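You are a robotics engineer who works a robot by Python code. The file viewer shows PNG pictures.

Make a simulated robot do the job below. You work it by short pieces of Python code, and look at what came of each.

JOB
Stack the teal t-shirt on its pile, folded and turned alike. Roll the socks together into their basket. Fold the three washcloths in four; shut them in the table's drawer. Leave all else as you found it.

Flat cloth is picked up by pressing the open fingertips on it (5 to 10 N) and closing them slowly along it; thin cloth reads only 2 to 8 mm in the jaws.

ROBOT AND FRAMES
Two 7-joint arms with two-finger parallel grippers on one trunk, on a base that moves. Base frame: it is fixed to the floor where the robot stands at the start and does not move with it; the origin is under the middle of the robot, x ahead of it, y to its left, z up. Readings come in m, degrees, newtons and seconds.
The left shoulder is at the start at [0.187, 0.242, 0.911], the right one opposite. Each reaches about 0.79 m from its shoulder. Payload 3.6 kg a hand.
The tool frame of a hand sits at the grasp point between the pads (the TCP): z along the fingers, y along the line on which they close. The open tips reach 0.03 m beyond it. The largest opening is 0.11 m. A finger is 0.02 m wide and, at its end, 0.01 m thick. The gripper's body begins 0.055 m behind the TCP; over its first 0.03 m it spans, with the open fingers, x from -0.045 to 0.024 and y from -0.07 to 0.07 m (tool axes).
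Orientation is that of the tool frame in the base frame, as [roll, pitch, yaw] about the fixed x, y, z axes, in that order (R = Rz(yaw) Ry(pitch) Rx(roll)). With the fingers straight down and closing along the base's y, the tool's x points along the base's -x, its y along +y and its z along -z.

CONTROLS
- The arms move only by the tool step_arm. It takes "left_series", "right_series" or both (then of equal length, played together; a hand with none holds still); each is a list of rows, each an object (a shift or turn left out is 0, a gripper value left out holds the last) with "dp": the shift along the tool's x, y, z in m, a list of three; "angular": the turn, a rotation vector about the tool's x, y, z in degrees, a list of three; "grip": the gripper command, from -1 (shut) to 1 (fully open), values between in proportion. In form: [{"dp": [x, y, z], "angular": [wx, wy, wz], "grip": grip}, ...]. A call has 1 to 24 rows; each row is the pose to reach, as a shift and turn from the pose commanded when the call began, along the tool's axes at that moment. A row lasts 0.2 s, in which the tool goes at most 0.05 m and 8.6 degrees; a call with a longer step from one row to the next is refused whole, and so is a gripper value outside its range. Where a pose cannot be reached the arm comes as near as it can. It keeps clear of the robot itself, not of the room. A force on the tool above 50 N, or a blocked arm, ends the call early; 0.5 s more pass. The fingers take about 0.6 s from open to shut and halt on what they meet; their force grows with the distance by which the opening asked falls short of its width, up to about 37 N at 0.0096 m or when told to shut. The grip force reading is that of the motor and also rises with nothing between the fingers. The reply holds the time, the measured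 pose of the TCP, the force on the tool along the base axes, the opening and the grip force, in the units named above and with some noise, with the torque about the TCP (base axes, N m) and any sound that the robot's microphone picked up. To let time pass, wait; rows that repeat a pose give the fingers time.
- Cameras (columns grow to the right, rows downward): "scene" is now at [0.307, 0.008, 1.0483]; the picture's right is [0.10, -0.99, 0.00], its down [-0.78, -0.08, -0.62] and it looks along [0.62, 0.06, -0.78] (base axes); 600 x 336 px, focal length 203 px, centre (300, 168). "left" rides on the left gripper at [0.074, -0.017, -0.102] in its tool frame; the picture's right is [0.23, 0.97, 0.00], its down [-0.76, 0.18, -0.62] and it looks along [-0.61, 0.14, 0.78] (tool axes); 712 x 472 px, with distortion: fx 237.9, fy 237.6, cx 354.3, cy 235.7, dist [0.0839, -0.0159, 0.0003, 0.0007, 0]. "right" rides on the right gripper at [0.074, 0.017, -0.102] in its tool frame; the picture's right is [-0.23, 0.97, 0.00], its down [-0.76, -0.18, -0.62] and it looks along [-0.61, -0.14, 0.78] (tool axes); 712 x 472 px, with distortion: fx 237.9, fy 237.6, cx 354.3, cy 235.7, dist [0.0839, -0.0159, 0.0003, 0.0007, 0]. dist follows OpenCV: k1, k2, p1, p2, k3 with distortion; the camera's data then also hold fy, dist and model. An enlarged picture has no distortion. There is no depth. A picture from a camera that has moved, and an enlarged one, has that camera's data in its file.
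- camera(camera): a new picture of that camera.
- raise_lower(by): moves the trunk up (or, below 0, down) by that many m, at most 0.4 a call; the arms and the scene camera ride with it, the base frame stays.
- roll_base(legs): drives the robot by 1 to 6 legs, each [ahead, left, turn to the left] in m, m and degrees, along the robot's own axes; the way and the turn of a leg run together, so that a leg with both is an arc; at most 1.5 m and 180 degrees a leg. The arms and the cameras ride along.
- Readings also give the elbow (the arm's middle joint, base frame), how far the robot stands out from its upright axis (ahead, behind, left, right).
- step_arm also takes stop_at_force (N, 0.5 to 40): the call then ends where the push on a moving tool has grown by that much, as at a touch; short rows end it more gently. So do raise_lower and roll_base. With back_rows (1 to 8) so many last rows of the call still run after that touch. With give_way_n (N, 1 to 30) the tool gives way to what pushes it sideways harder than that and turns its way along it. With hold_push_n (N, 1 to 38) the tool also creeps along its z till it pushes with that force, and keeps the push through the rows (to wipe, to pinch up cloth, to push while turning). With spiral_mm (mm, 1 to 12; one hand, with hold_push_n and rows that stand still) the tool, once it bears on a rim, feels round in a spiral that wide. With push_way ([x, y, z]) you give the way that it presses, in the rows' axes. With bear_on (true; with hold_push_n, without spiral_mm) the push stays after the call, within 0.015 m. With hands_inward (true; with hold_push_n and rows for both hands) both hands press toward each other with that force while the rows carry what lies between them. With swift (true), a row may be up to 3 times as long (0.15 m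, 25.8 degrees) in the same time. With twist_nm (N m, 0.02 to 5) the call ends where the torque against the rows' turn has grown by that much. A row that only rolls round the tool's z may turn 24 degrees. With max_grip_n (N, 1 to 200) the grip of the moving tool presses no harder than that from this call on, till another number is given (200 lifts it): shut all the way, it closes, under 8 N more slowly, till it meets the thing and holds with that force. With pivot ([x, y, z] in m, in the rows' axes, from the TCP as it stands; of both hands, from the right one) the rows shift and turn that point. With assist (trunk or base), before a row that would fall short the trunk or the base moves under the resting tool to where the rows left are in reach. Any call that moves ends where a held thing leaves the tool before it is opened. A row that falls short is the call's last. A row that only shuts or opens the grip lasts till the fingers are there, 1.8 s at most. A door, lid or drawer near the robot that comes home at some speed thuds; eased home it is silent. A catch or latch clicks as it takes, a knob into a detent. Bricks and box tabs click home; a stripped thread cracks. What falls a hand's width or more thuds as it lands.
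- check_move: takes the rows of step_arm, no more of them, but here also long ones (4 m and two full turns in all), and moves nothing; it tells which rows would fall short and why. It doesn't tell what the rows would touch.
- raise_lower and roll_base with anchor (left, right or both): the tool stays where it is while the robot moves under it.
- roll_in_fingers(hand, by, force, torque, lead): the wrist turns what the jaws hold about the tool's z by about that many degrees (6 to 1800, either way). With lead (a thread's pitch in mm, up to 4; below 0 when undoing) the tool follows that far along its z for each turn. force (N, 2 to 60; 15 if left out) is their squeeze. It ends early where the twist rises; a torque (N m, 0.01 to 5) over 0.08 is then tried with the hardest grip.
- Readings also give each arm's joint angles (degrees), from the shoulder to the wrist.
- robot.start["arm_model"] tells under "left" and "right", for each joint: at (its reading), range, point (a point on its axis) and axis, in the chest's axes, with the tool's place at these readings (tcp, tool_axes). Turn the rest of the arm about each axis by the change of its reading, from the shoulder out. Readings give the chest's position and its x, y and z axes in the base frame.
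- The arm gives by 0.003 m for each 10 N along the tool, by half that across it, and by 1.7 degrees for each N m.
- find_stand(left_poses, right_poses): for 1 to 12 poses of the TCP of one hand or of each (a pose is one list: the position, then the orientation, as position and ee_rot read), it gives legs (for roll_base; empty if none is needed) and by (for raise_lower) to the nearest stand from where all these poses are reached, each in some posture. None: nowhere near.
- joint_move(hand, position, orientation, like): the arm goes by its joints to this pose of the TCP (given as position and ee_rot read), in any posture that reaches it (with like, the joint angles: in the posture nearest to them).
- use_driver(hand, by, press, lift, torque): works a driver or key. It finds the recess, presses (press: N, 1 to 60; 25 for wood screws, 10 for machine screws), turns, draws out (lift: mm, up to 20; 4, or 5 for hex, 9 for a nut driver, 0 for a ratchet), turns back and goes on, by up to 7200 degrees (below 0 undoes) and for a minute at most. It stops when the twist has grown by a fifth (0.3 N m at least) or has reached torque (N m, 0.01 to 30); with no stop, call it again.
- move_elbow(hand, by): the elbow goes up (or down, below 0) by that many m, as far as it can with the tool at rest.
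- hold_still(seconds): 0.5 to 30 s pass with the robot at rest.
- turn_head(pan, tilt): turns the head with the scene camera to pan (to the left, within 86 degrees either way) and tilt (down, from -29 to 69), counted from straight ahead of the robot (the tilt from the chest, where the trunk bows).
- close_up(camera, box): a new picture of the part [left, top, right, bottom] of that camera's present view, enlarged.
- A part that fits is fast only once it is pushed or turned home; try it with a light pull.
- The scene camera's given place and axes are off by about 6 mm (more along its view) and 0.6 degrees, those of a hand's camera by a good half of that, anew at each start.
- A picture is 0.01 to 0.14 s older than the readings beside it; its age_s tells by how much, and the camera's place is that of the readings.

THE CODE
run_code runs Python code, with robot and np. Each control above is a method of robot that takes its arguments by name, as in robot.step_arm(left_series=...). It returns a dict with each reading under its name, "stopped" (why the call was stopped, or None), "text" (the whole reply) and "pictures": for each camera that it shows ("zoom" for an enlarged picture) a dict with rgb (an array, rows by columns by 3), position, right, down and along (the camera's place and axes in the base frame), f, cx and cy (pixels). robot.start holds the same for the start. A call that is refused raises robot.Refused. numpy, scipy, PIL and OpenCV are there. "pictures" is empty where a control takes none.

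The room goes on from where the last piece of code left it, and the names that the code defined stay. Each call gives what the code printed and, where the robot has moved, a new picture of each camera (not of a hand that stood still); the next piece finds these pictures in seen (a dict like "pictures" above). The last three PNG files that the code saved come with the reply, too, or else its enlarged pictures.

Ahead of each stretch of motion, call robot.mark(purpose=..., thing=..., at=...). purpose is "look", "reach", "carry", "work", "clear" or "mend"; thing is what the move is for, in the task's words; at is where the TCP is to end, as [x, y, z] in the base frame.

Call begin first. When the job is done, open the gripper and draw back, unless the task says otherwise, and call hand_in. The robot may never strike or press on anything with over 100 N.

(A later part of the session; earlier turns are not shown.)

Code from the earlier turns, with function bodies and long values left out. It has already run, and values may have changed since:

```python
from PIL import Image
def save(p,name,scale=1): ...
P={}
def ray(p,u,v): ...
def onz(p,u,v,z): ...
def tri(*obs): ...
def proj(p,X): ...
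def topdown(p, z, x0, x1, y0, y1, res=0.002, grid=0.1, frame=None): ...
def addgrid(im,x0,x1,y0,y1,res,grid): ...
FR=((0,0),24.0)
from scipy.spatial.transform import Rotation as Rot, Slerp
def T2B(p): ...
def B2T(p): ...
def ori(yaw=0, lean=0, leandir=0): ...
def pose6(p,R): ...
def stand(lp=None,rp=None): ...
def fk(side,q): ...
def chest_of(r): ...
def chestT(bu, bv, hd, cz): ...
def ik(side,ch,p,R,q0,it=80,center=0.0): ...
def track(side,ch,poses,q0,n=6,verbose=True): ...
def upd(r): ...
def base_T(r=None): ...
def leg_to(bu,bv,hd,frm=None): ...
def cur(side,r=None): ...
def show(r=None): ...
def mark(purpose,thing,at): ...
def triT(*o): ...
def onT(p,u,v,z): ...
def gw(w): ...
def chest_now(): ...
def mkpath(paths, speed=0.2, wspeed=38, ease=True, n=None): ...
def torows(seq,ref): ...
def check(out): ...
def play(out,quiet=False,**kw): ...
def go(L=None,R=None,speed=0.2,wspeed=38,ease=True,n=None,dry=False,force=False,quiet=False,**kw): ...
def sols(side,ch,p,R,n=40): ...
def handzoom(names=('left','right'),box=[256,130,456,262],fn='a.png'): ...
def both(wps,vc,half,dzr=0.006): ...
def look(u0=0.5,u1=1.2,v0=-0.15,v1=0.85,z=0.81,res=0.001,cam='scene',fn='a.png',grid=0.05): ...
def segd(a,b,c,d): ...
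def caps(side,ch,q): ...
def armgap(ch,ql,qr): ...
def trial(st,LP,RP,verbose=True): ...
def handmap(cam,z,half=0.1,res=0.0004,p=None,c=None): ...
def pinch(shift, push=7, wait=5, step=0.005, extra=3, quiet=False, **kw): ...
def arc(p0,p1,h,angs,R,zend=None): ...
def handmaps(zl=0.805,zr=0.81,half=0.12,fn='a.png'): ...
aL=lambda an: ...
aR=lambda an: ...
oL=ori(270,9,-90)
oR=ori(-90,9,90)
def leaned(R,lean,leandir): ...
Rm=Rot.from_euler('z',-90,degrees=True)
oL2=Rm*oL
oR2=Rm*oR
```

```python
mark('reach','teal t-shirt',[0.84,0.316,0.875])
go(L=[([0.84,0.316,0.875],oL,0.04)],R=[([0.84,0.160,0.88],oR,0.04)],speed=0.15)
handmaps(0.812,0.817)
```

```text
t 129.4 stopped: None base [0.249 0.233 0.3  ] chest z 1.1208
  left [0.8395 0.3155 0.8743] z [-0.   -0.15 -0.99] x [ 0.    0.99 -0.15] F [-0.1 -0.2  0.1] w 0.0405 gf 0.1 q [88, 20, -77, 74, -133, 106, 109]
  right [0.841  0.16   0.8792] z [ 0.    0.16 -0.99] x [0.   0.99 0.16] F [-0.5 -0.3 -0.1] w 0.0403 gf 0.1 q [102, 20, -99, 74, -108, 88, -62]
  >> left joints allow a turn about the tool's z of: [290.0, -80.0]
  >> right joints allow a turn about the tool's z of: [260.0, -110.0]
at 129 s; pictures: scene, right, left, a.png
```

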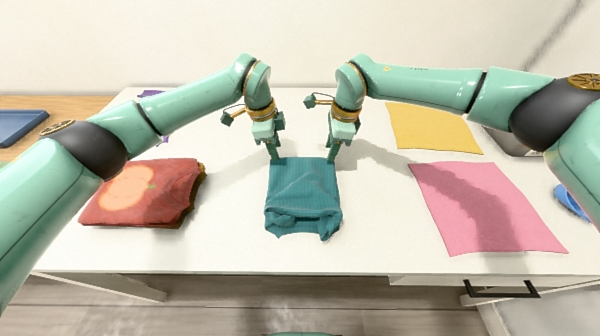

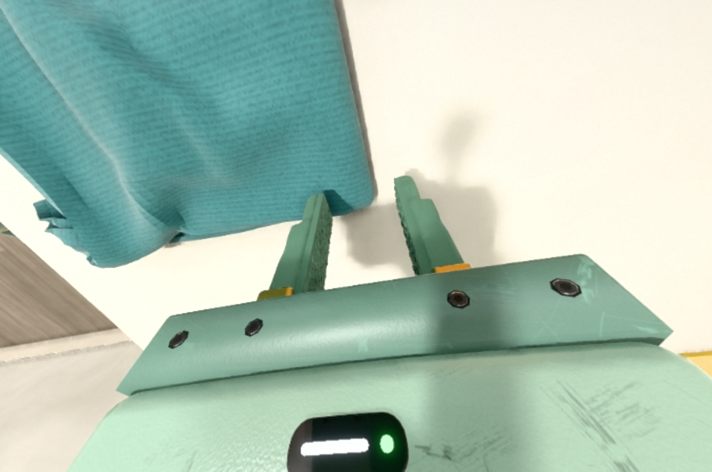

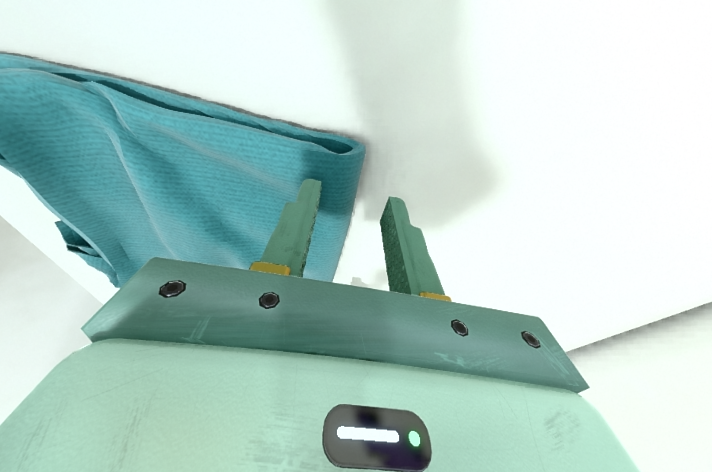

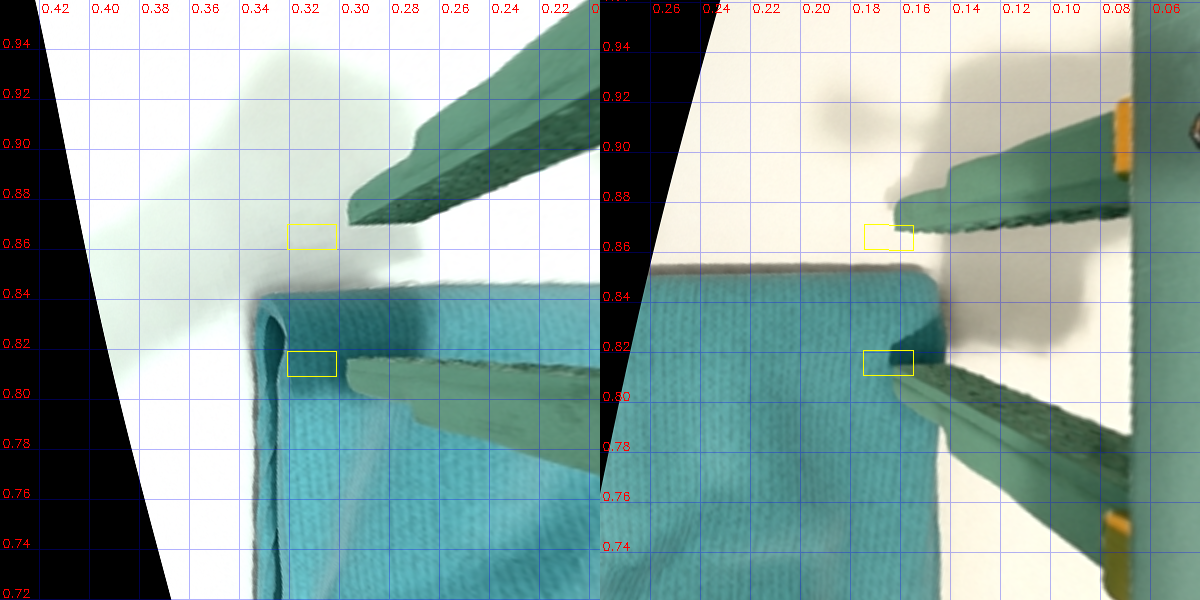

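```python
go(L=[([0.827,0.316,0.842],oL)],R=[([0.837,0.160,0.847],oR)],speed=0.07,quiet=True)
mark('carry','teal t-shirt',[0.812,0.316,0.836])
pinch({'left':[-0.014,0,0],'right':[-0.014,0,0]})
handzoom()
```

```text
t 133.7 stopped: None base [0.249 0.233 0.3  ] chest z 1.1209
  left [0.8139 0.3146 0.8371] z [ 0.   -0.16 -0.99] x [ 0.    0.99 -0.16] F [ 2.8 -0.8  7.2] w 0.0078 gf 19.7 q [83, 22, -77, 81, -136, 102, 114]
  right [0.8234 0.1613 0.8442] z [ 0.    0.16 -0.99] x [-0.    0.99  0.16] F [ 1.8 -0.1  7.4] w 0.0071 gf 16.0 q [98, 21, -100, 78, -110, 84, -58]
  >> left joints allow a turn about the tool's z of: [290.0, -70.0]
  >> right joints allow a turn about the tool's z of: [250.0, -110.0]
at 134 s; pictures: scene, right, left, a.png
```

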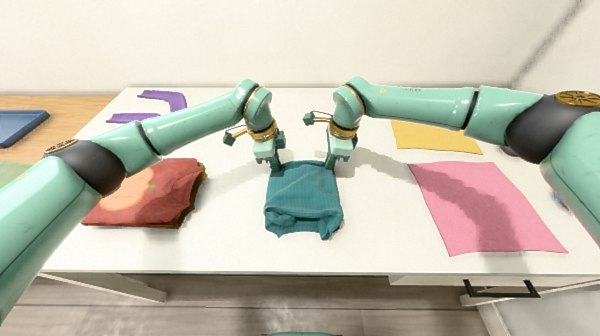

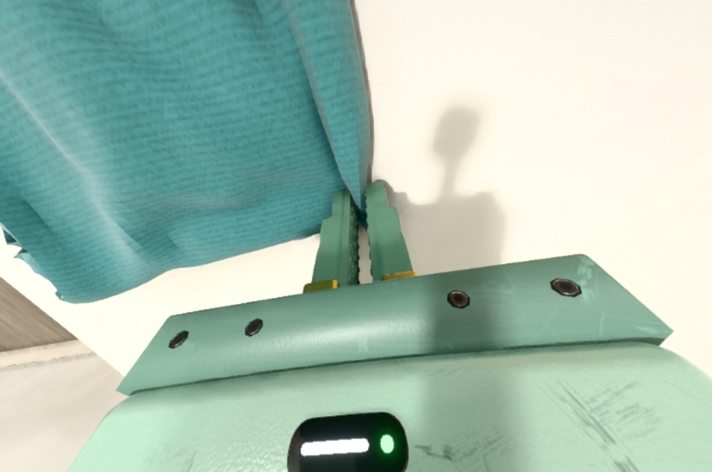

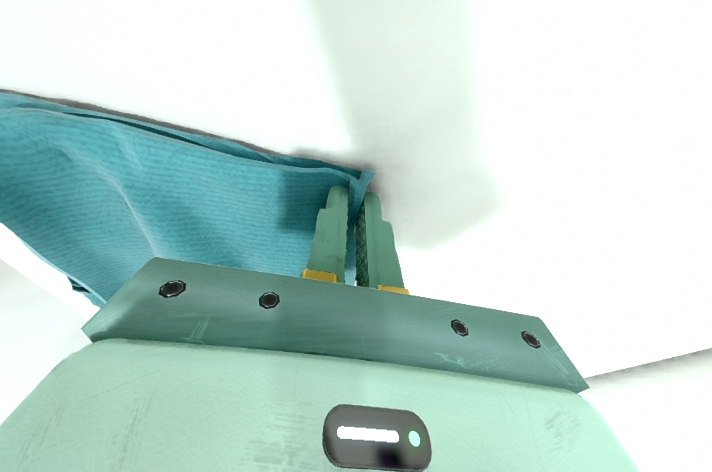

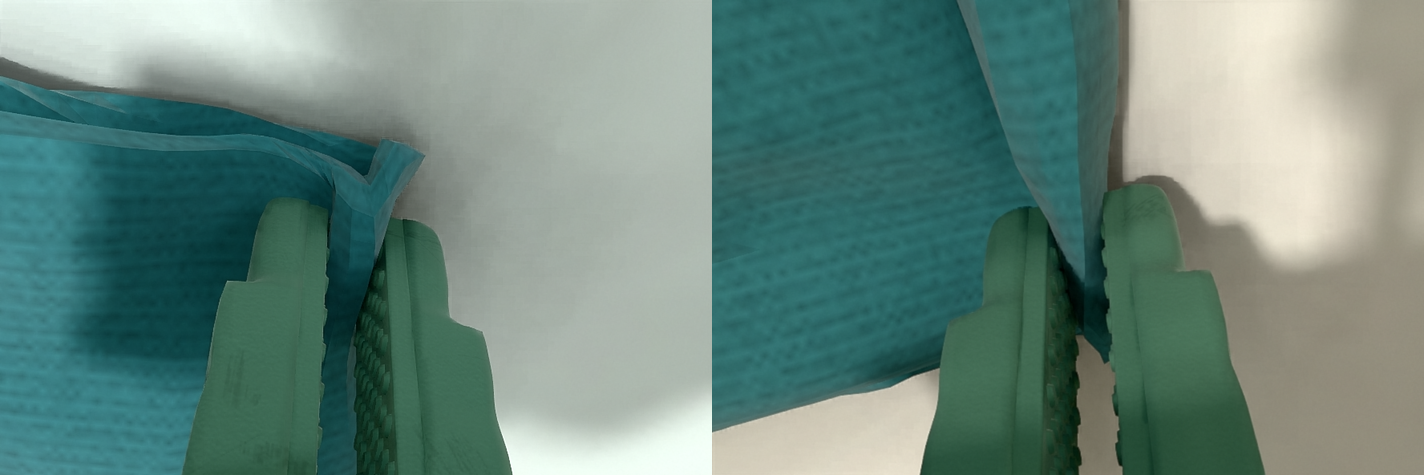

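```python
mark('carry','teal t-shirt',[0.805,0.51,1.15])
go(L=[([0.805,0.316,0.885],oL),([0.75,0.316,1.01],oL),([0.715,0.316,1.09],oL),([0.72,0.316,1.155],oL)],
   R=[([0.812,0.160,0.891],oR),([0.755,0.160,1.016],oR),([0.72,0.160,1.096],oR),([0.725,0.160,1.161],oR)],speed=0.11)
z=robot.close_up(camera='scene',box=[180,80,430,240])['pictures']['zoom']; save(z,'a.png',2)
```

```text
t 137.8 stopped: None base [0.249 0.233 0.3  ] chest z 1.1207
  left [0.7205 0.3139 1.1525] z [-0.   -0.15 -0.99] x [-0.01  0.99 -0.15] F [ 0.1 -0.4 -0.3] w 0.0075 gf 18.7 q [119, 25, -70, 93, -120, 135, 115]
  right [0.724  0.161  1.1585] z [ 0.    0.15 -0.99] x [-0.    0.99  0.15] F [-0.4 -0.1 -0.2] w 0.007 gf 15.7 q [134, 26, -90, 91, -96, 116, -60]
  >> left joints allow a turn about the tool's z of: [290.0, -70.0]
  >> right joints allow a turn about the tool's z of: [250.0, -110.0]
at 138 s; pictures: scene, right, left, a.png
```

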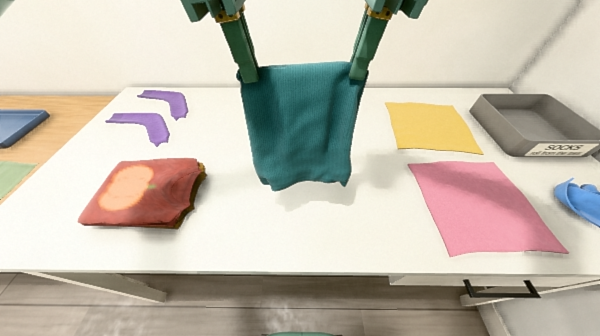

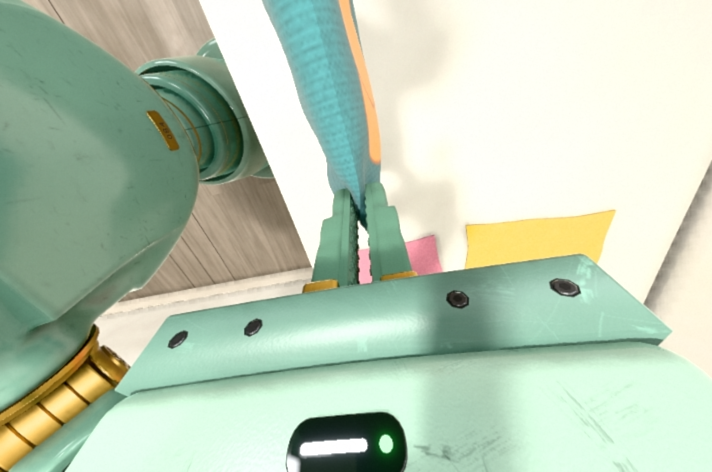

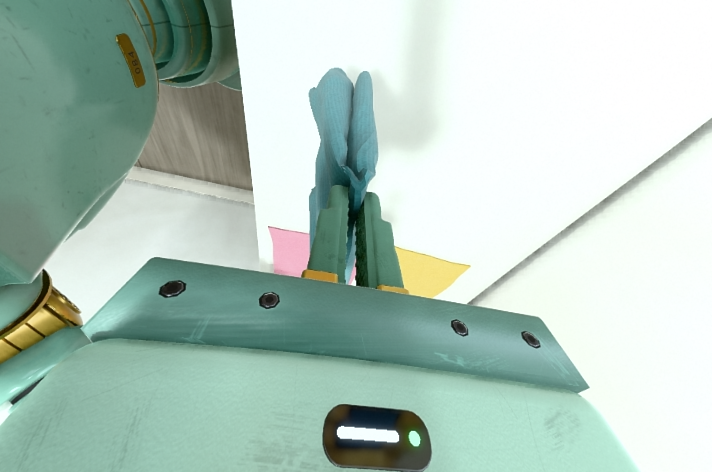

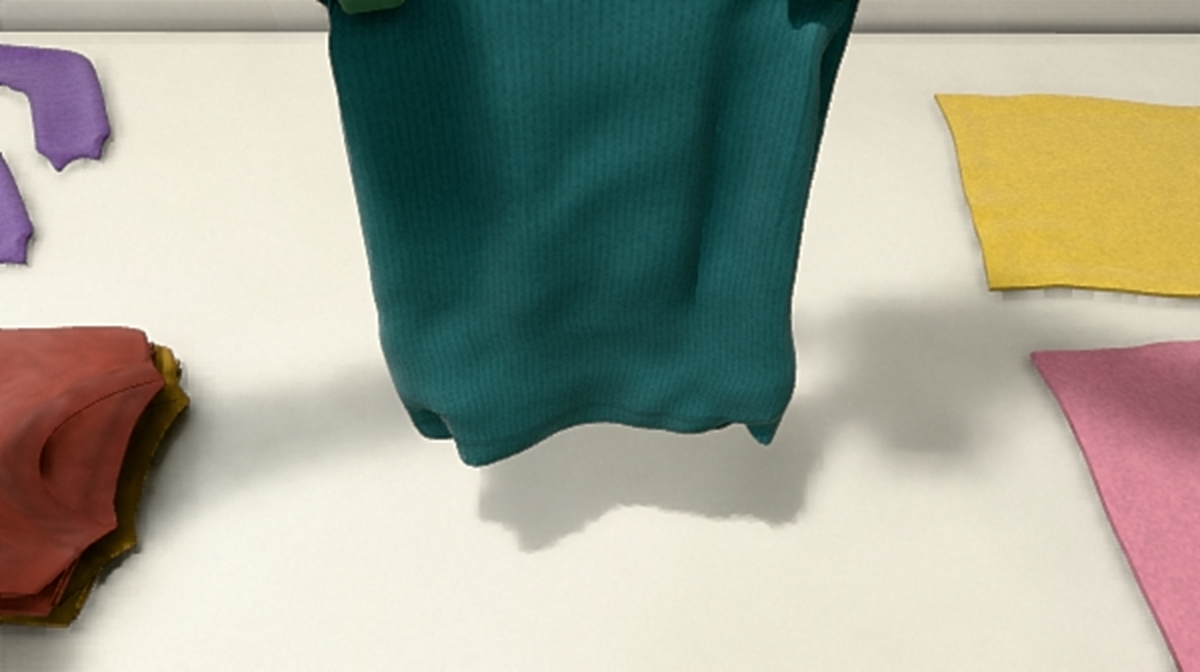

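```python
def onu(p,px,py,u):
    o,d=ray(p,px,py);o=B2T(o);d=B2T(d); return (o+d*(u-o[0])/d[0]).round(3)
print(onu(seen['scene'],276,191,0.71),onu(seen['scene'],344,186,0.71))
upd(robot.roll_base(legs=[leg_to(0.29,0.74,-18)])); show()
def pair(c,ang,lean=0,half=0.0775,dz=0.006):
    # ang: turn of the pair from the pick-up orientation; lean toward the trailing cloth (-v)
    Rz=Rot.from_euler('z',ang,degrees=True); c=np.array(c,float); d=Rz.apply([0,half,0])
    return (c+d,leaned(Rz*oL,lean,-90)),(c-d+[0,0,dz],leaned(Rz*oR,lean,-90))
c0=(cur('left')[0]+cur('right')[0])/2-[0,0,0.003]; c1=np.array([0.728,0.505,1.145]); a0=base_T()[2]
W=[pair(c0+(c1-c0)*f,a0+(-90-a0)*f) for f in(0.25,0.5,0.75,1)]
W2=[pair([0.728,0.53,1.085],-90),pair([0.728,0.61,1.0],-90,8),pair([0.728,0.735,0.895],-90,20)]
go(L=[w[0] for w in W+W2],R=[w[1] for w in W+W2],dry=True)
```

```text
[0.71  0.295 0.855] [0.71  0.135 0.877]
t 142.3 stopped: None base [  0.292   0.746 -18.2  ] chest z 1.1207
  left [0.7645 0.6801 1.1521] z [-0.05 -0.15 -0.99] x [ 0.3   0.94 -0.15] F [ 0.1 -0.5 -0.4] w 0.0073 gf 18.0 q [119, 25, -70, 93, -120, 135, 115]
  right [0.7199 0.5336 1.1582] z [ 0.05  0.15 -0.99] x [0.31 0.94 0.15] F [-0.4 -0.2 -0.2] w 0.007 gf 15.2 q [134, 26, -90, 91, -96, 116, -60]
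rows 20 check: left hand would fall short: row 10, 11 (row 10: the arm is stretched; short by 0.02 m and 7.0 degrees; another posture of the arm reaches the last pose; with assist the robot looks for a place from which the rows are in reach)
at 143 s; pictures: scene, right, left
```

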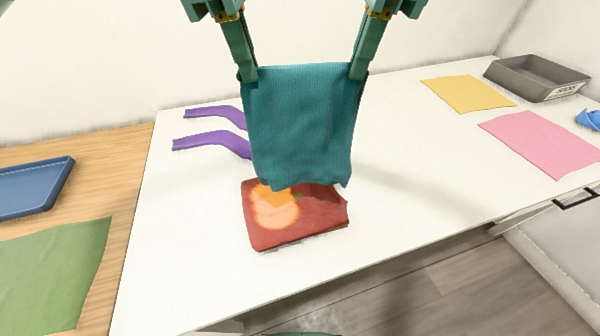

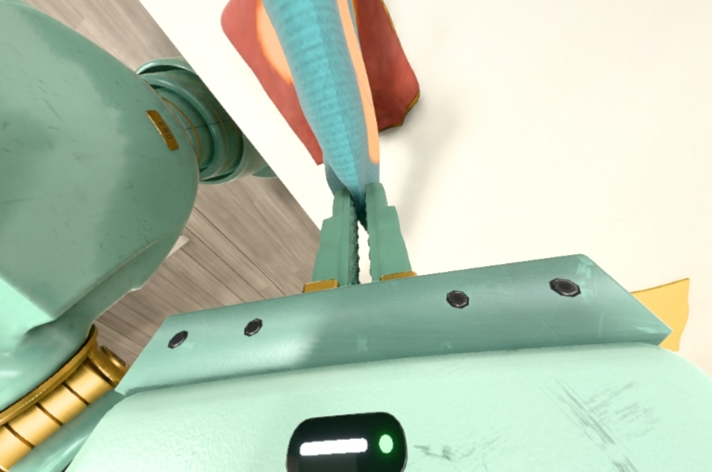

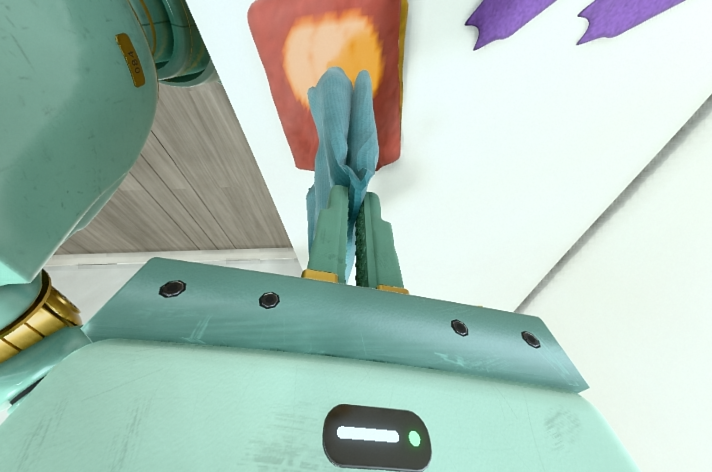

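```python
c1=np.array([0.728,0.515,1.145])
W=[pair(c0+(c1-c0)*f,a0+(-90-a0)*f,15*f) for f in(0.25,0.5,0.75,1)]
W2=[pair([0.728,0.54,1.085],-90,15),pair([0.728,0.61,1.0],-90,15),pair([0.728,0.735,0.895],-90,20)]
if go(L=[w[0] for w in W+W2],R=[w[1] for w in W+W2],dry=True):
    go(L=[w[0] for w in W],R=[w[1] for w in W],speed=0.08,wspeed=25)
    z=robot.close_up(camera='scene',box=[200,60,480,260])['pictures']['zoom']; save(z,'a.png',2)
```

```text
rows 20 check: every row is in reach
t 146.9 stopped: None base [  0.292   0.746 -18.2  ] chest z 1.1207
  left [0.8052 0.5149 1.1447] z [-0.16 -0.25 -0.95] x [ 0.99 -0.04 -0.15] F [ 0.2 -0.2 -0.9] w 0.0071 gf 16.8 q [122, -6, -81, 43, -109, 122, 30]
  right [0.6503 0.5145 1.151 ] z [ 0.16 -0.26 -0.95] x [0.99 0.04 0.15] F [-0.4 -0.1 -0.4] w 0.0066 gf 13.3 q [143, 28, -92, 112, -111, 128, 18]
  >> left joints allow a turn about the tool's z of: [200.0, -150.0]
  >> right joints allow a turn about the tool's z of: [170.0, -190.0]
at 147 s; pictures: scene, right, left, a.png
```

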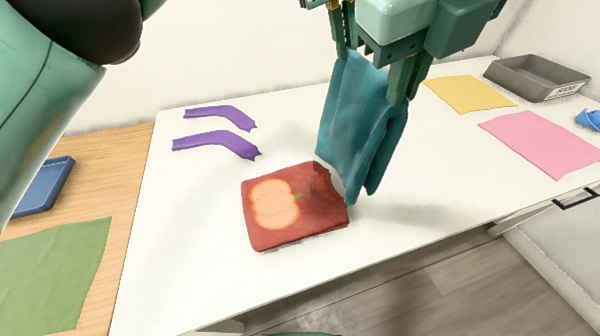

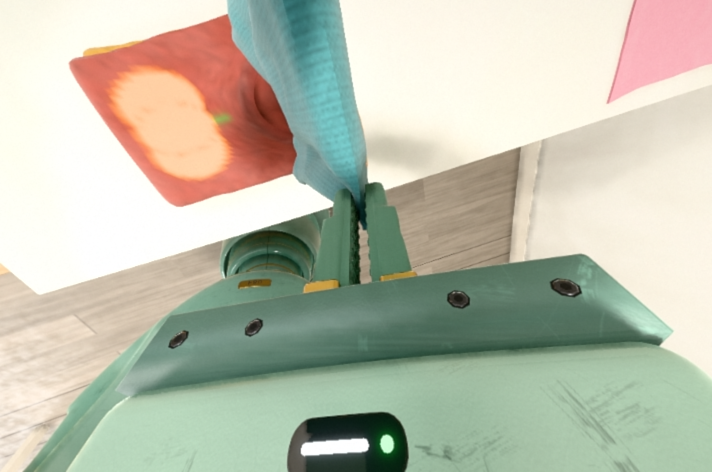

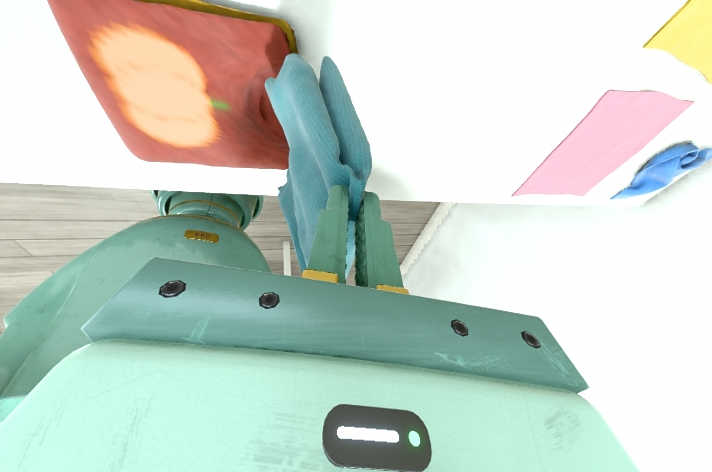

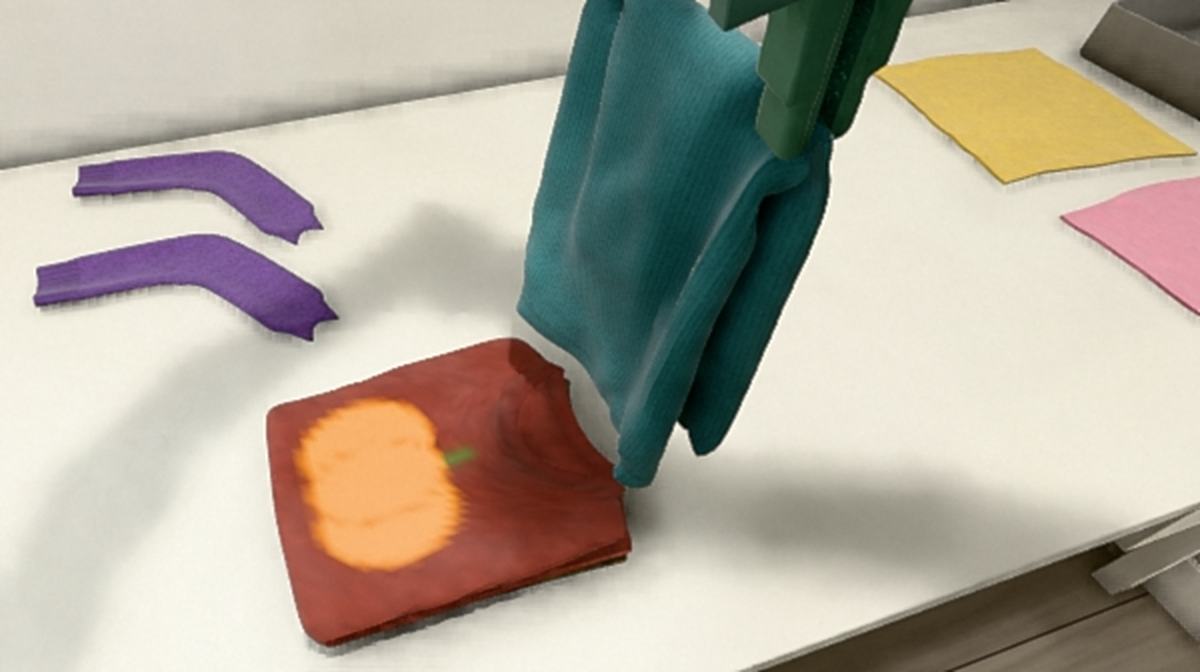

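```python
print('hem near',onu(z,635/2,487/2,0.64),'shoulder near',onu(z,705/2,455/2,0.635),'hem far',onu(z,520/2,312/2,0.815))
print('pile nearL',triT((z,316/2,642/2),(seen['right'],178,205),(seen['left'],143,161)))
print('pile nearL',triT((seen['right'],178,205),(seen['left'],143,161)))
print('pile farL',triT((z,269/2,412/2),(seen['right'],70,62)))
a=topdown(seen['left'],0.843,0.55,0.9,0.42,0.82,0.0007,0.05,FR); b=topdown(seen['right'],0.848,0.55,0.9,0.42,0.82,0.0007,0.05,FR); c=topdown(z,0.845,0.55,0.9,0.42,0.82,0.0007,0.05,FR)
Image.fromarray(np.hstack([a,b,c])).save('a.png')
```

```text
hem near [0.64  0.531 0.897] shoulder near [0.635 0.493 0.922] hem far [0.815 0.538 0.88 ]
pile nearL (array([0.6272, 0.7371, 0.8439]), [0.0007, 0.0034, 0.003])
pile nearL (array([0.6246, 0.7399, 0.8385]), [0.0029, 0.0029])
pile farL (array([0.8038, 0.7432, 0.8521]), [0.0037, 0.0037])
at 147 s; pictures: a.png
```

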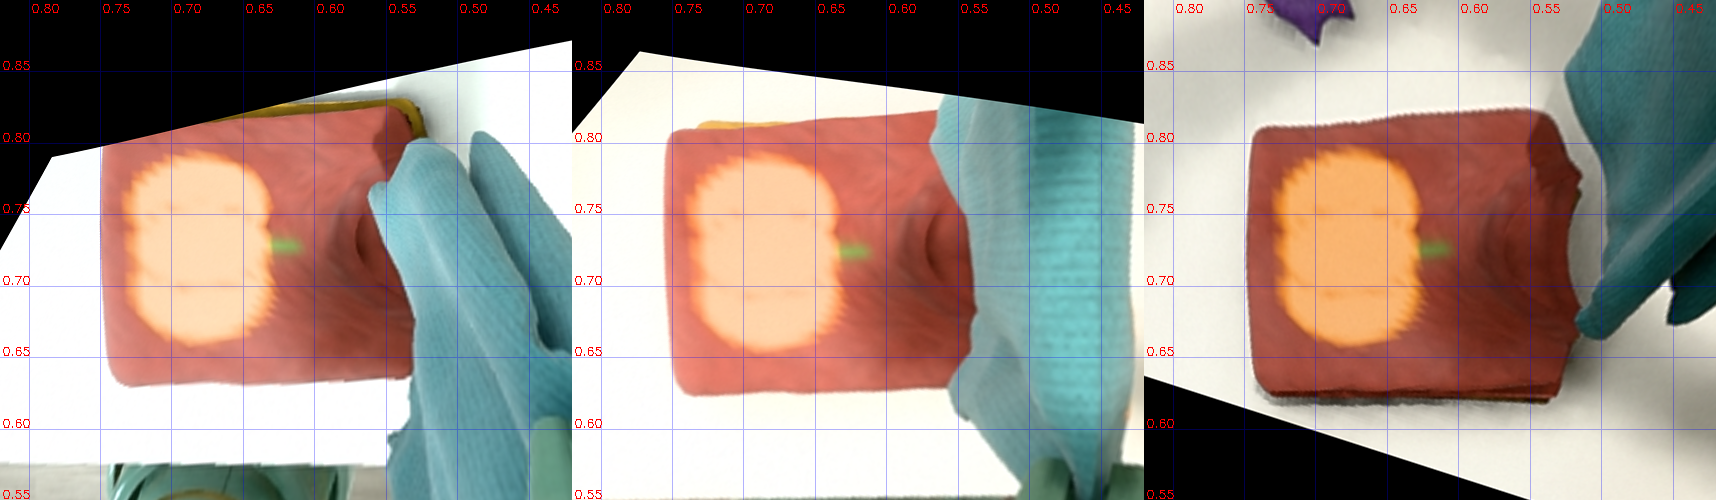

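```python
mark('carry','teal t-shirt',[0.80,0.748,0.893])
W2=[pair([0.724,0.535,1.11],-90,15),pair([0.723,0.578,1.063],-90,15),pair([0.723,0.642,1.0],-90,15),pair([0.723,0.712,0.93],-90,20),pair([0.723,0.750,0.893],-90,24)]
go(L=[w[0] for w in W2],R=[w[1] for w in W2],speed=0.08,wspeed=25)
P['s9']=look(0.55,0.95,0.40,0.85,res=0.0006,z=0.86)
```

```text
t 152.5 stopped: None base [  0.292   0.746 -18.2  ] chest z 1.1204
  left [0.8006 0.75   0.8935] z [-0.15 -0.41 -0.9 ] x [ 0.99 -0.06 -0.14] F [ 0.1 -0.6  0.1] w 0.0071 gf 17.2 q [81, 50, -72, 110, -113, 89, 46]
  right [0.645  0.7509 0.8996] z [ 0.16 -0.4  -0.9 ] x [0.99 0.06 0.14] F [-0.3 -0.2  0.3] w 0.0066 gf 14.0 q [113, -24, -104, 93, -127, 118, 55]
  >> left joints allow a turn about the tool's z of: [220.0, -160.0]
  >> right joints allow a turn about the tool's z of: [140.0, -220.0]
at 153 s; pictures: scene, right, left, a.png
```

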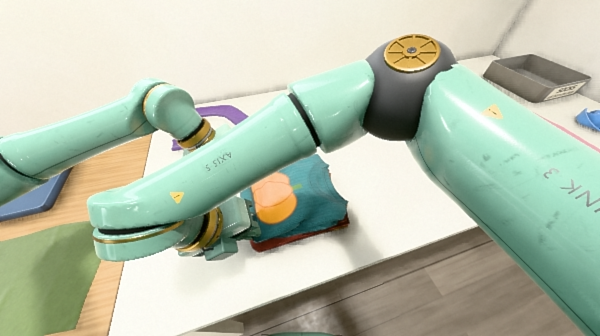

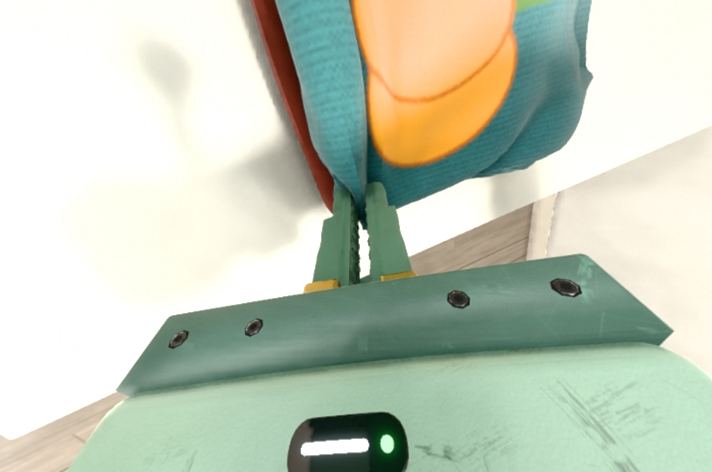

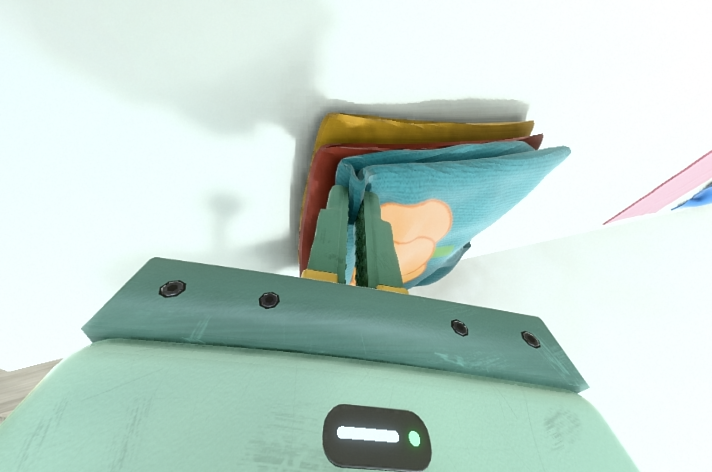

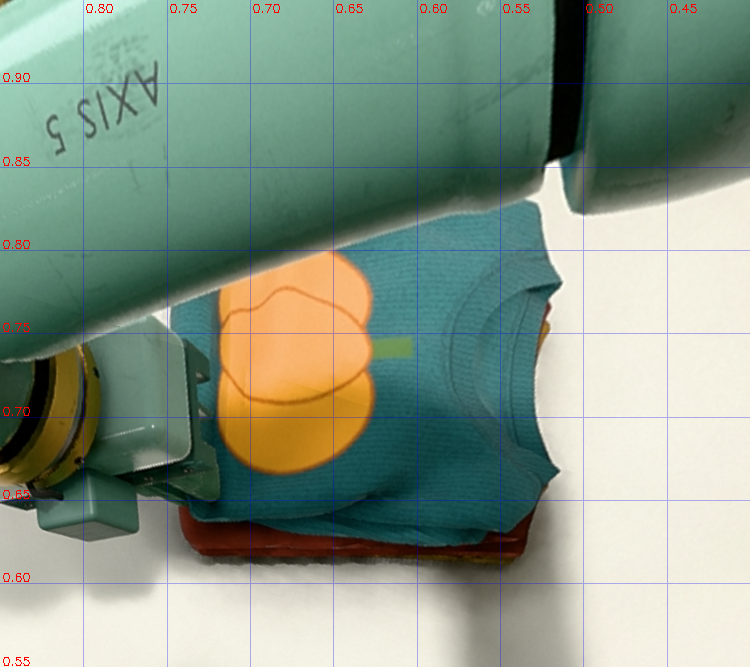

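```python
mark('clear','teal t-shirt',[0.85,0.9,0.99])
a=pair([0.723,0.754,0.896],-90,24); b=pair([0.723,0.775,0.91],-90,22); c=pair([0.723,0.785,0.95],-90,15)
go(L=[(*a[0],0.026),b[0],c[0],([0.82,0.93,1.0],ori(160),0.04)],R=[(*a[1],0.026),b[1],c[1],([0.68,0.50,1.02],ori(-140),0.04)],speed=0.12)
P['s10']=look(0.55,1.3,0.40,1.05,res=0.0008,z=0.81)
z=robot.close_up(camera='scene',box=[220,150,380,265])['pictures']['zoom']; save(z,'b.png',2)
```

```text
t 156.7 stopped: None base [  0.292   0.746 -18.2  ] chest z 1.1204
  left [0.8203 0.9292 1.0001] z [-0.  0. -1.] x [ 0.94 -0.35 -0.  ] F [-0.2 -0.5 -0.6] w 0.0411 gf 0.1 q [112, 69, -87, 116, -125, 123, 2]
  right [0.68   0.4994 1.0199] z [-0.  0. -1.] x [0.76 0.65 0.  ] F [-0.3  0.1  0.2] w 0.0389 gf 0.0 q [111, 34, -82, 113, -121, 122, -21]
  >> left joints allow a turn about the tool's z of: [180.0, -190.0]
  >> right joints allow a turn about the tool's z of: [220.0, -150.0]
at 157 s; pictures: scene, right, left, a.png, b.png
```

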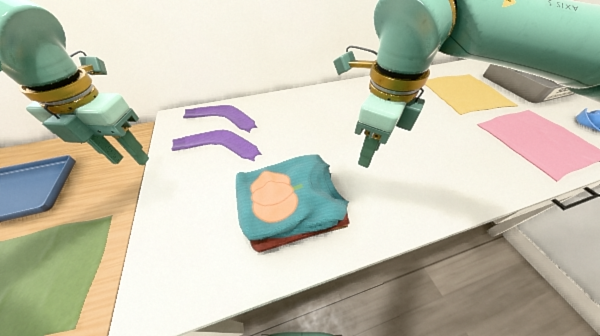

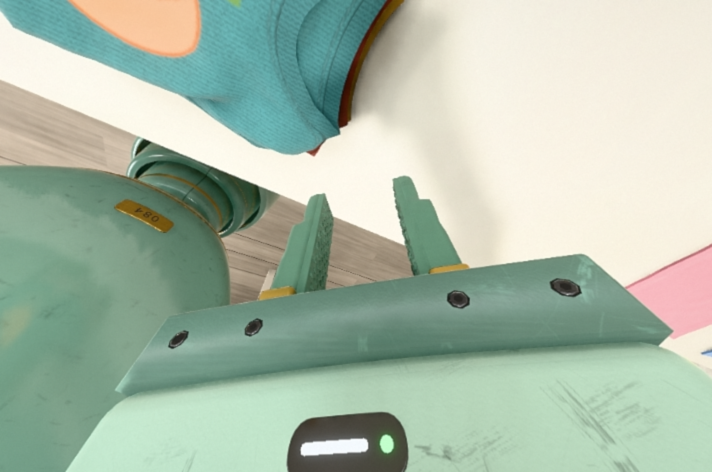

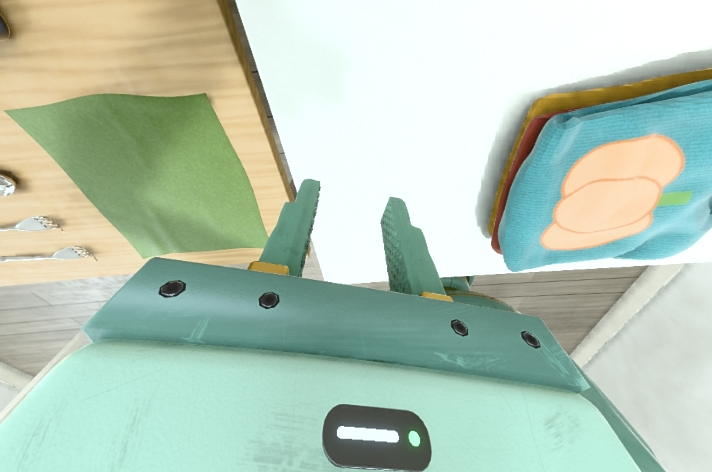

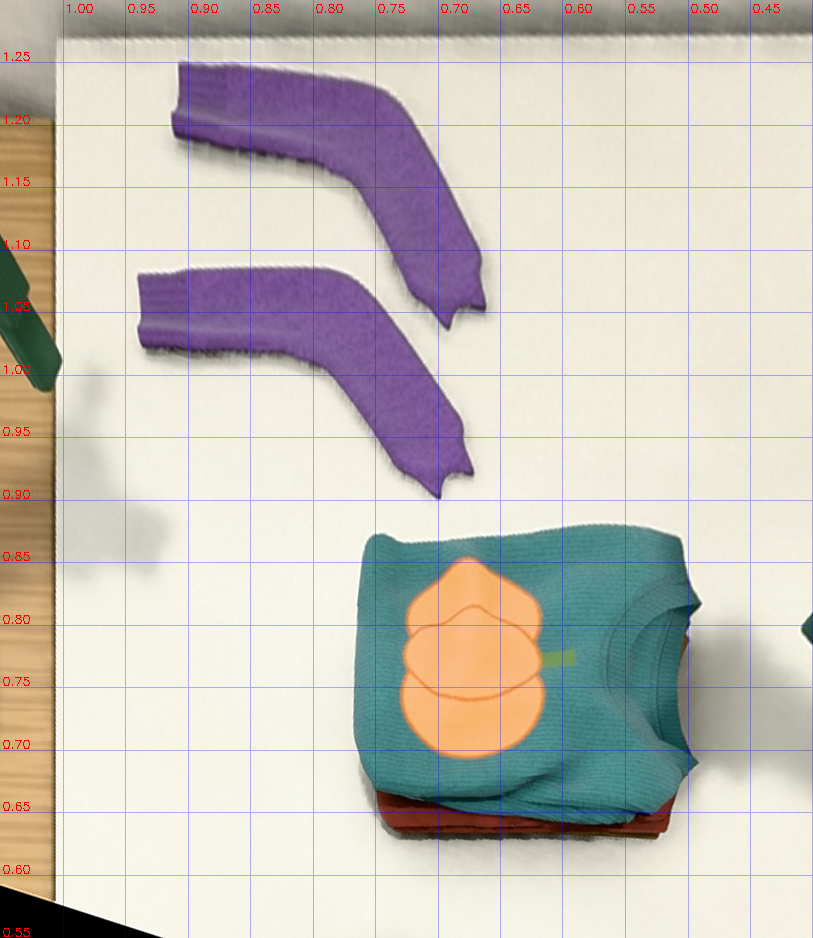

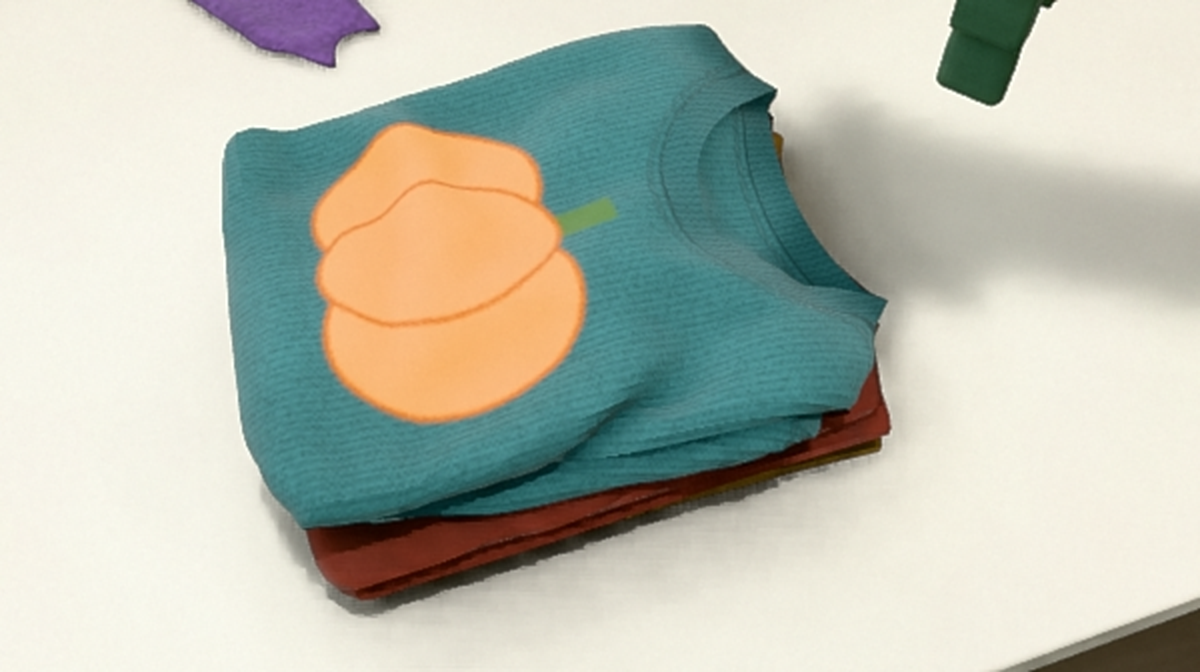

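```python
zl=robot.close_up(camera='left',box=[470,50,712,290])['pictures']['zoom']; save(zl,'a.png',1.5)
zs=robot.close_up(camera='scene',box=[160,95,280,170])['pictures']['zoom']; save(zs,'b.png',2)
P['zsock']=zs; P['zpile']=z; P['l10']=seen['left']; P['r10']=seen['right']
print('stem tip',triT((z,614/2,208/2),(seen['left'],691,198)))
print('stem base',triT((z,562/2,224/2),(seen['left'],661,200)))
print('print bottom',triT((z,318/2,272/2),(seen['left'],554,212)))
print('collar tip near',triT((z,886/2,300/2),(seen['right'],341,133)))
```

```text
stem tip (array([0.7257, 0.6074, 0.8779]), [0.003, 0.003])
stem base (array([0.7256, 0.6293, 0.8758]), [0.0037, 0.0037])
print bottom (array([0.7286, 0.7254, 0.8808]), [0.0057, 0.0057])
collar tip near (array([0.6724, 0.5106, 0.8485]), [0.002, 0.002])
at 157 s; pictures: a.png, b.png
```

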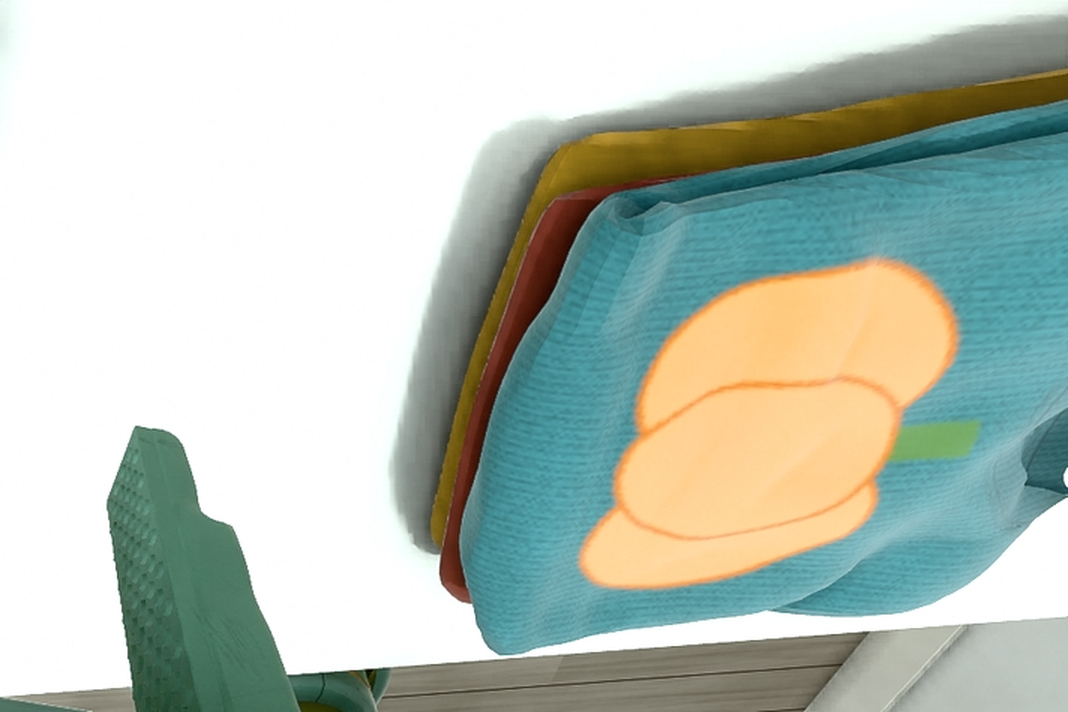

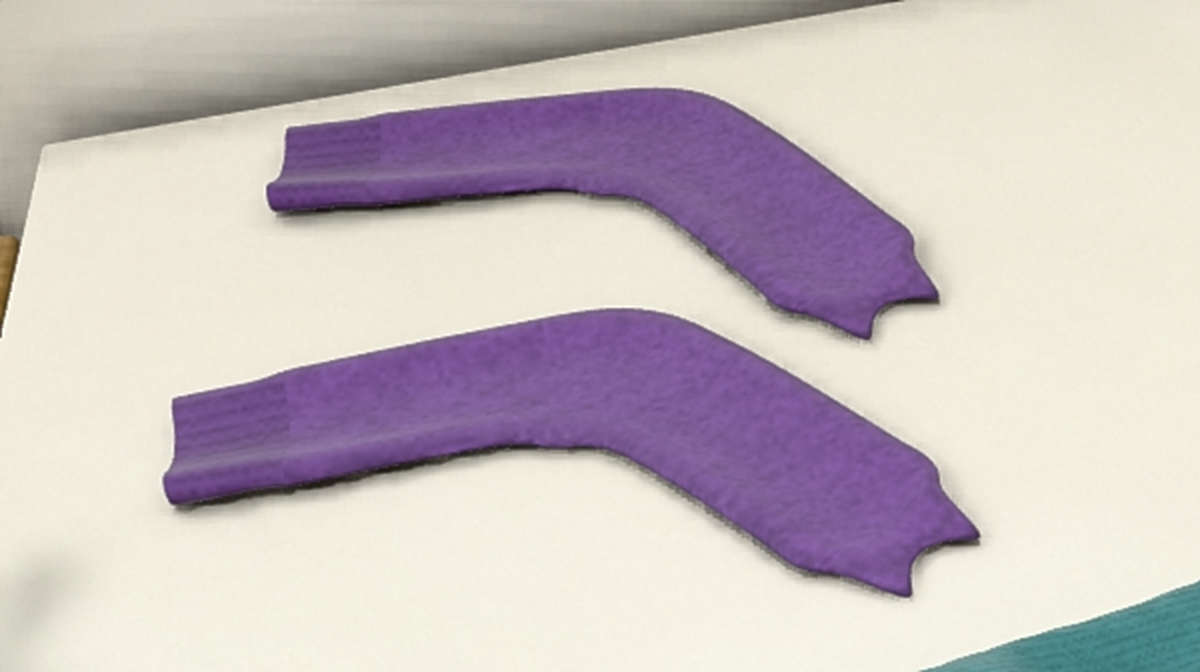

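```python
oLs=ori(-10,22,-10); oRs=ori(-62,8,28)
l,b=stand(lp=[([1.205,0.885,0.833],oLs),([1.04,0.915,0.85],ori(-3,10,0))],rp=[([1.07,0.693,0.84],oRs),([0.93,0.70,0.855],ori(-55,8,35))])
print(l,b)
def after(legs):
    u,v,h=base_T()
    for a,b_,t in legs:
        th=np.radians(t); V=np.eye(2) if abs(th)<1e-6 else np.array([[np.sin(th),-(1-np.cos(th))],[1-np.cos(th),np.sin(th)]])/th
        d=Rot.from_euler('z',h,degrees=True).apply([*(V@[a,b_]),0]); u+=d[0];v+=d[1];h+=t
    return round(u,3),round(v,3),round(h,1)
if l is not None: print(after(l))
for st in [(0.41,0.72,0,1.12),(0.415,0.70,-3,1.12),(0.41,0.75,-3,1.12)]:
    print(st)
    trial(st,[([1.0,0.95,0.98],ori(80)),([1.2,0.885,0.88],oLs),([1.205,0.885,0.833],oLs),([1.04,0.915,0.85],ori(-3,10,0))],
             [([0.9,0.6,0.98],ori(-100)),([1.07,0.693,0.88],oRs),([1.07,0.693,0.84],oRs),([0.93,0.70,0.855],ori(-55,8,35))])
Image.fromarray(topdown(P['l3'],0.25,-0.1,0.8,-0.2,0.7,0.0015,0.1,FR)).save('a.png')
save(P['l4'],'b.png')
```

```text
None None
(0.41, 0.72, 0, 1.12)
   (np.float64(0.0), np.float64(0.0), np.float64(0.156)) [ 118.   36. -105.   80. -110.  105.  -91.] [ 120.   32. -102.  104. -108.  101.  -41.]
   (np.float64(0.046), np.float64(0.0), np.float64(0.076)) [ 109.    8. -133.   40.  -79.   51. -168.] [ 102.   -0. -103.   44. -108.   87. -100.]
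   (np.float64(0.052), np.float64(0.0), np.float64(0.078)) [ 102.    7. -128.   34.  -85.   49. -168.] [  97.   -1. -103.   40. -110.   84. -100.]
   (np.float64(0.0), np.float64(0.0), np.float64(0.095)) [ 107.   29. -113.   76. -109.   75. -156.] [ 105.   15. -107.   92. -117.   80.  -70.]
(0.415, 0.7, -3, 1.12)
   (np.float64(0.0), np.float64(0.0), np.float64(0.156)) [ 118.   45. -105.   86. -112.  106.  -91.] [ 119.   24. -102.  100. -106.  100.  -40.]
   (np.float64(0.038), np.float64(0.0), np.float64(0.082)) [ 107.   17. -121.   44.  -93.   56. -169.] [ 101.  -12. -102.   30. -108.   89. -106.]
   (np.float64(0.042), np.float64(0.0), np.float64(0.082)) [ 104.   14. -131.   39.  -82.   48. -169.] [  95.  -14. -101.   23. -110.   86. -108.]
   (np.float64(0.0), np.float64(0.0), np.float64(0.095)) [ 108.   37. -114.   82. -112.   75. -155.] [ 105.    8. -106.   87. -115.   81.  -71.]
(0.41, 0.75, -3, 1.12)
   (np.float64(0.0), np.float64(0.0), np.float64(0.156)) [ 118.   38. -105.   84. -110.  105.  -86.] [ 119.   32. -102.  103. -108.  101.  -46.]
   (np.float64(0.036), np.float64(0.0), np.float64(0.08)) [ 104.   11. -115.   37.  -98.   60. -170.] [ 102.   -2. -103.   41. -108.   87. -104.]
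   (np.float64(0.04), np.float64(0.0), np.float64(0.08)) [ 102.    7. -129.   33.  -82.   51. -170.] [  97.   -3. -102.   37. -109.   84. -105.]
   (np.float64(0.0), np.float64(0.0), np.float64(0.095)) [ 107.   30. -113.   79. -111.   76. -151.] [ 105.   16. -107.   92. -116.   80.  -73.]
at 157 s; pictures: scene, a.png, b.png
```

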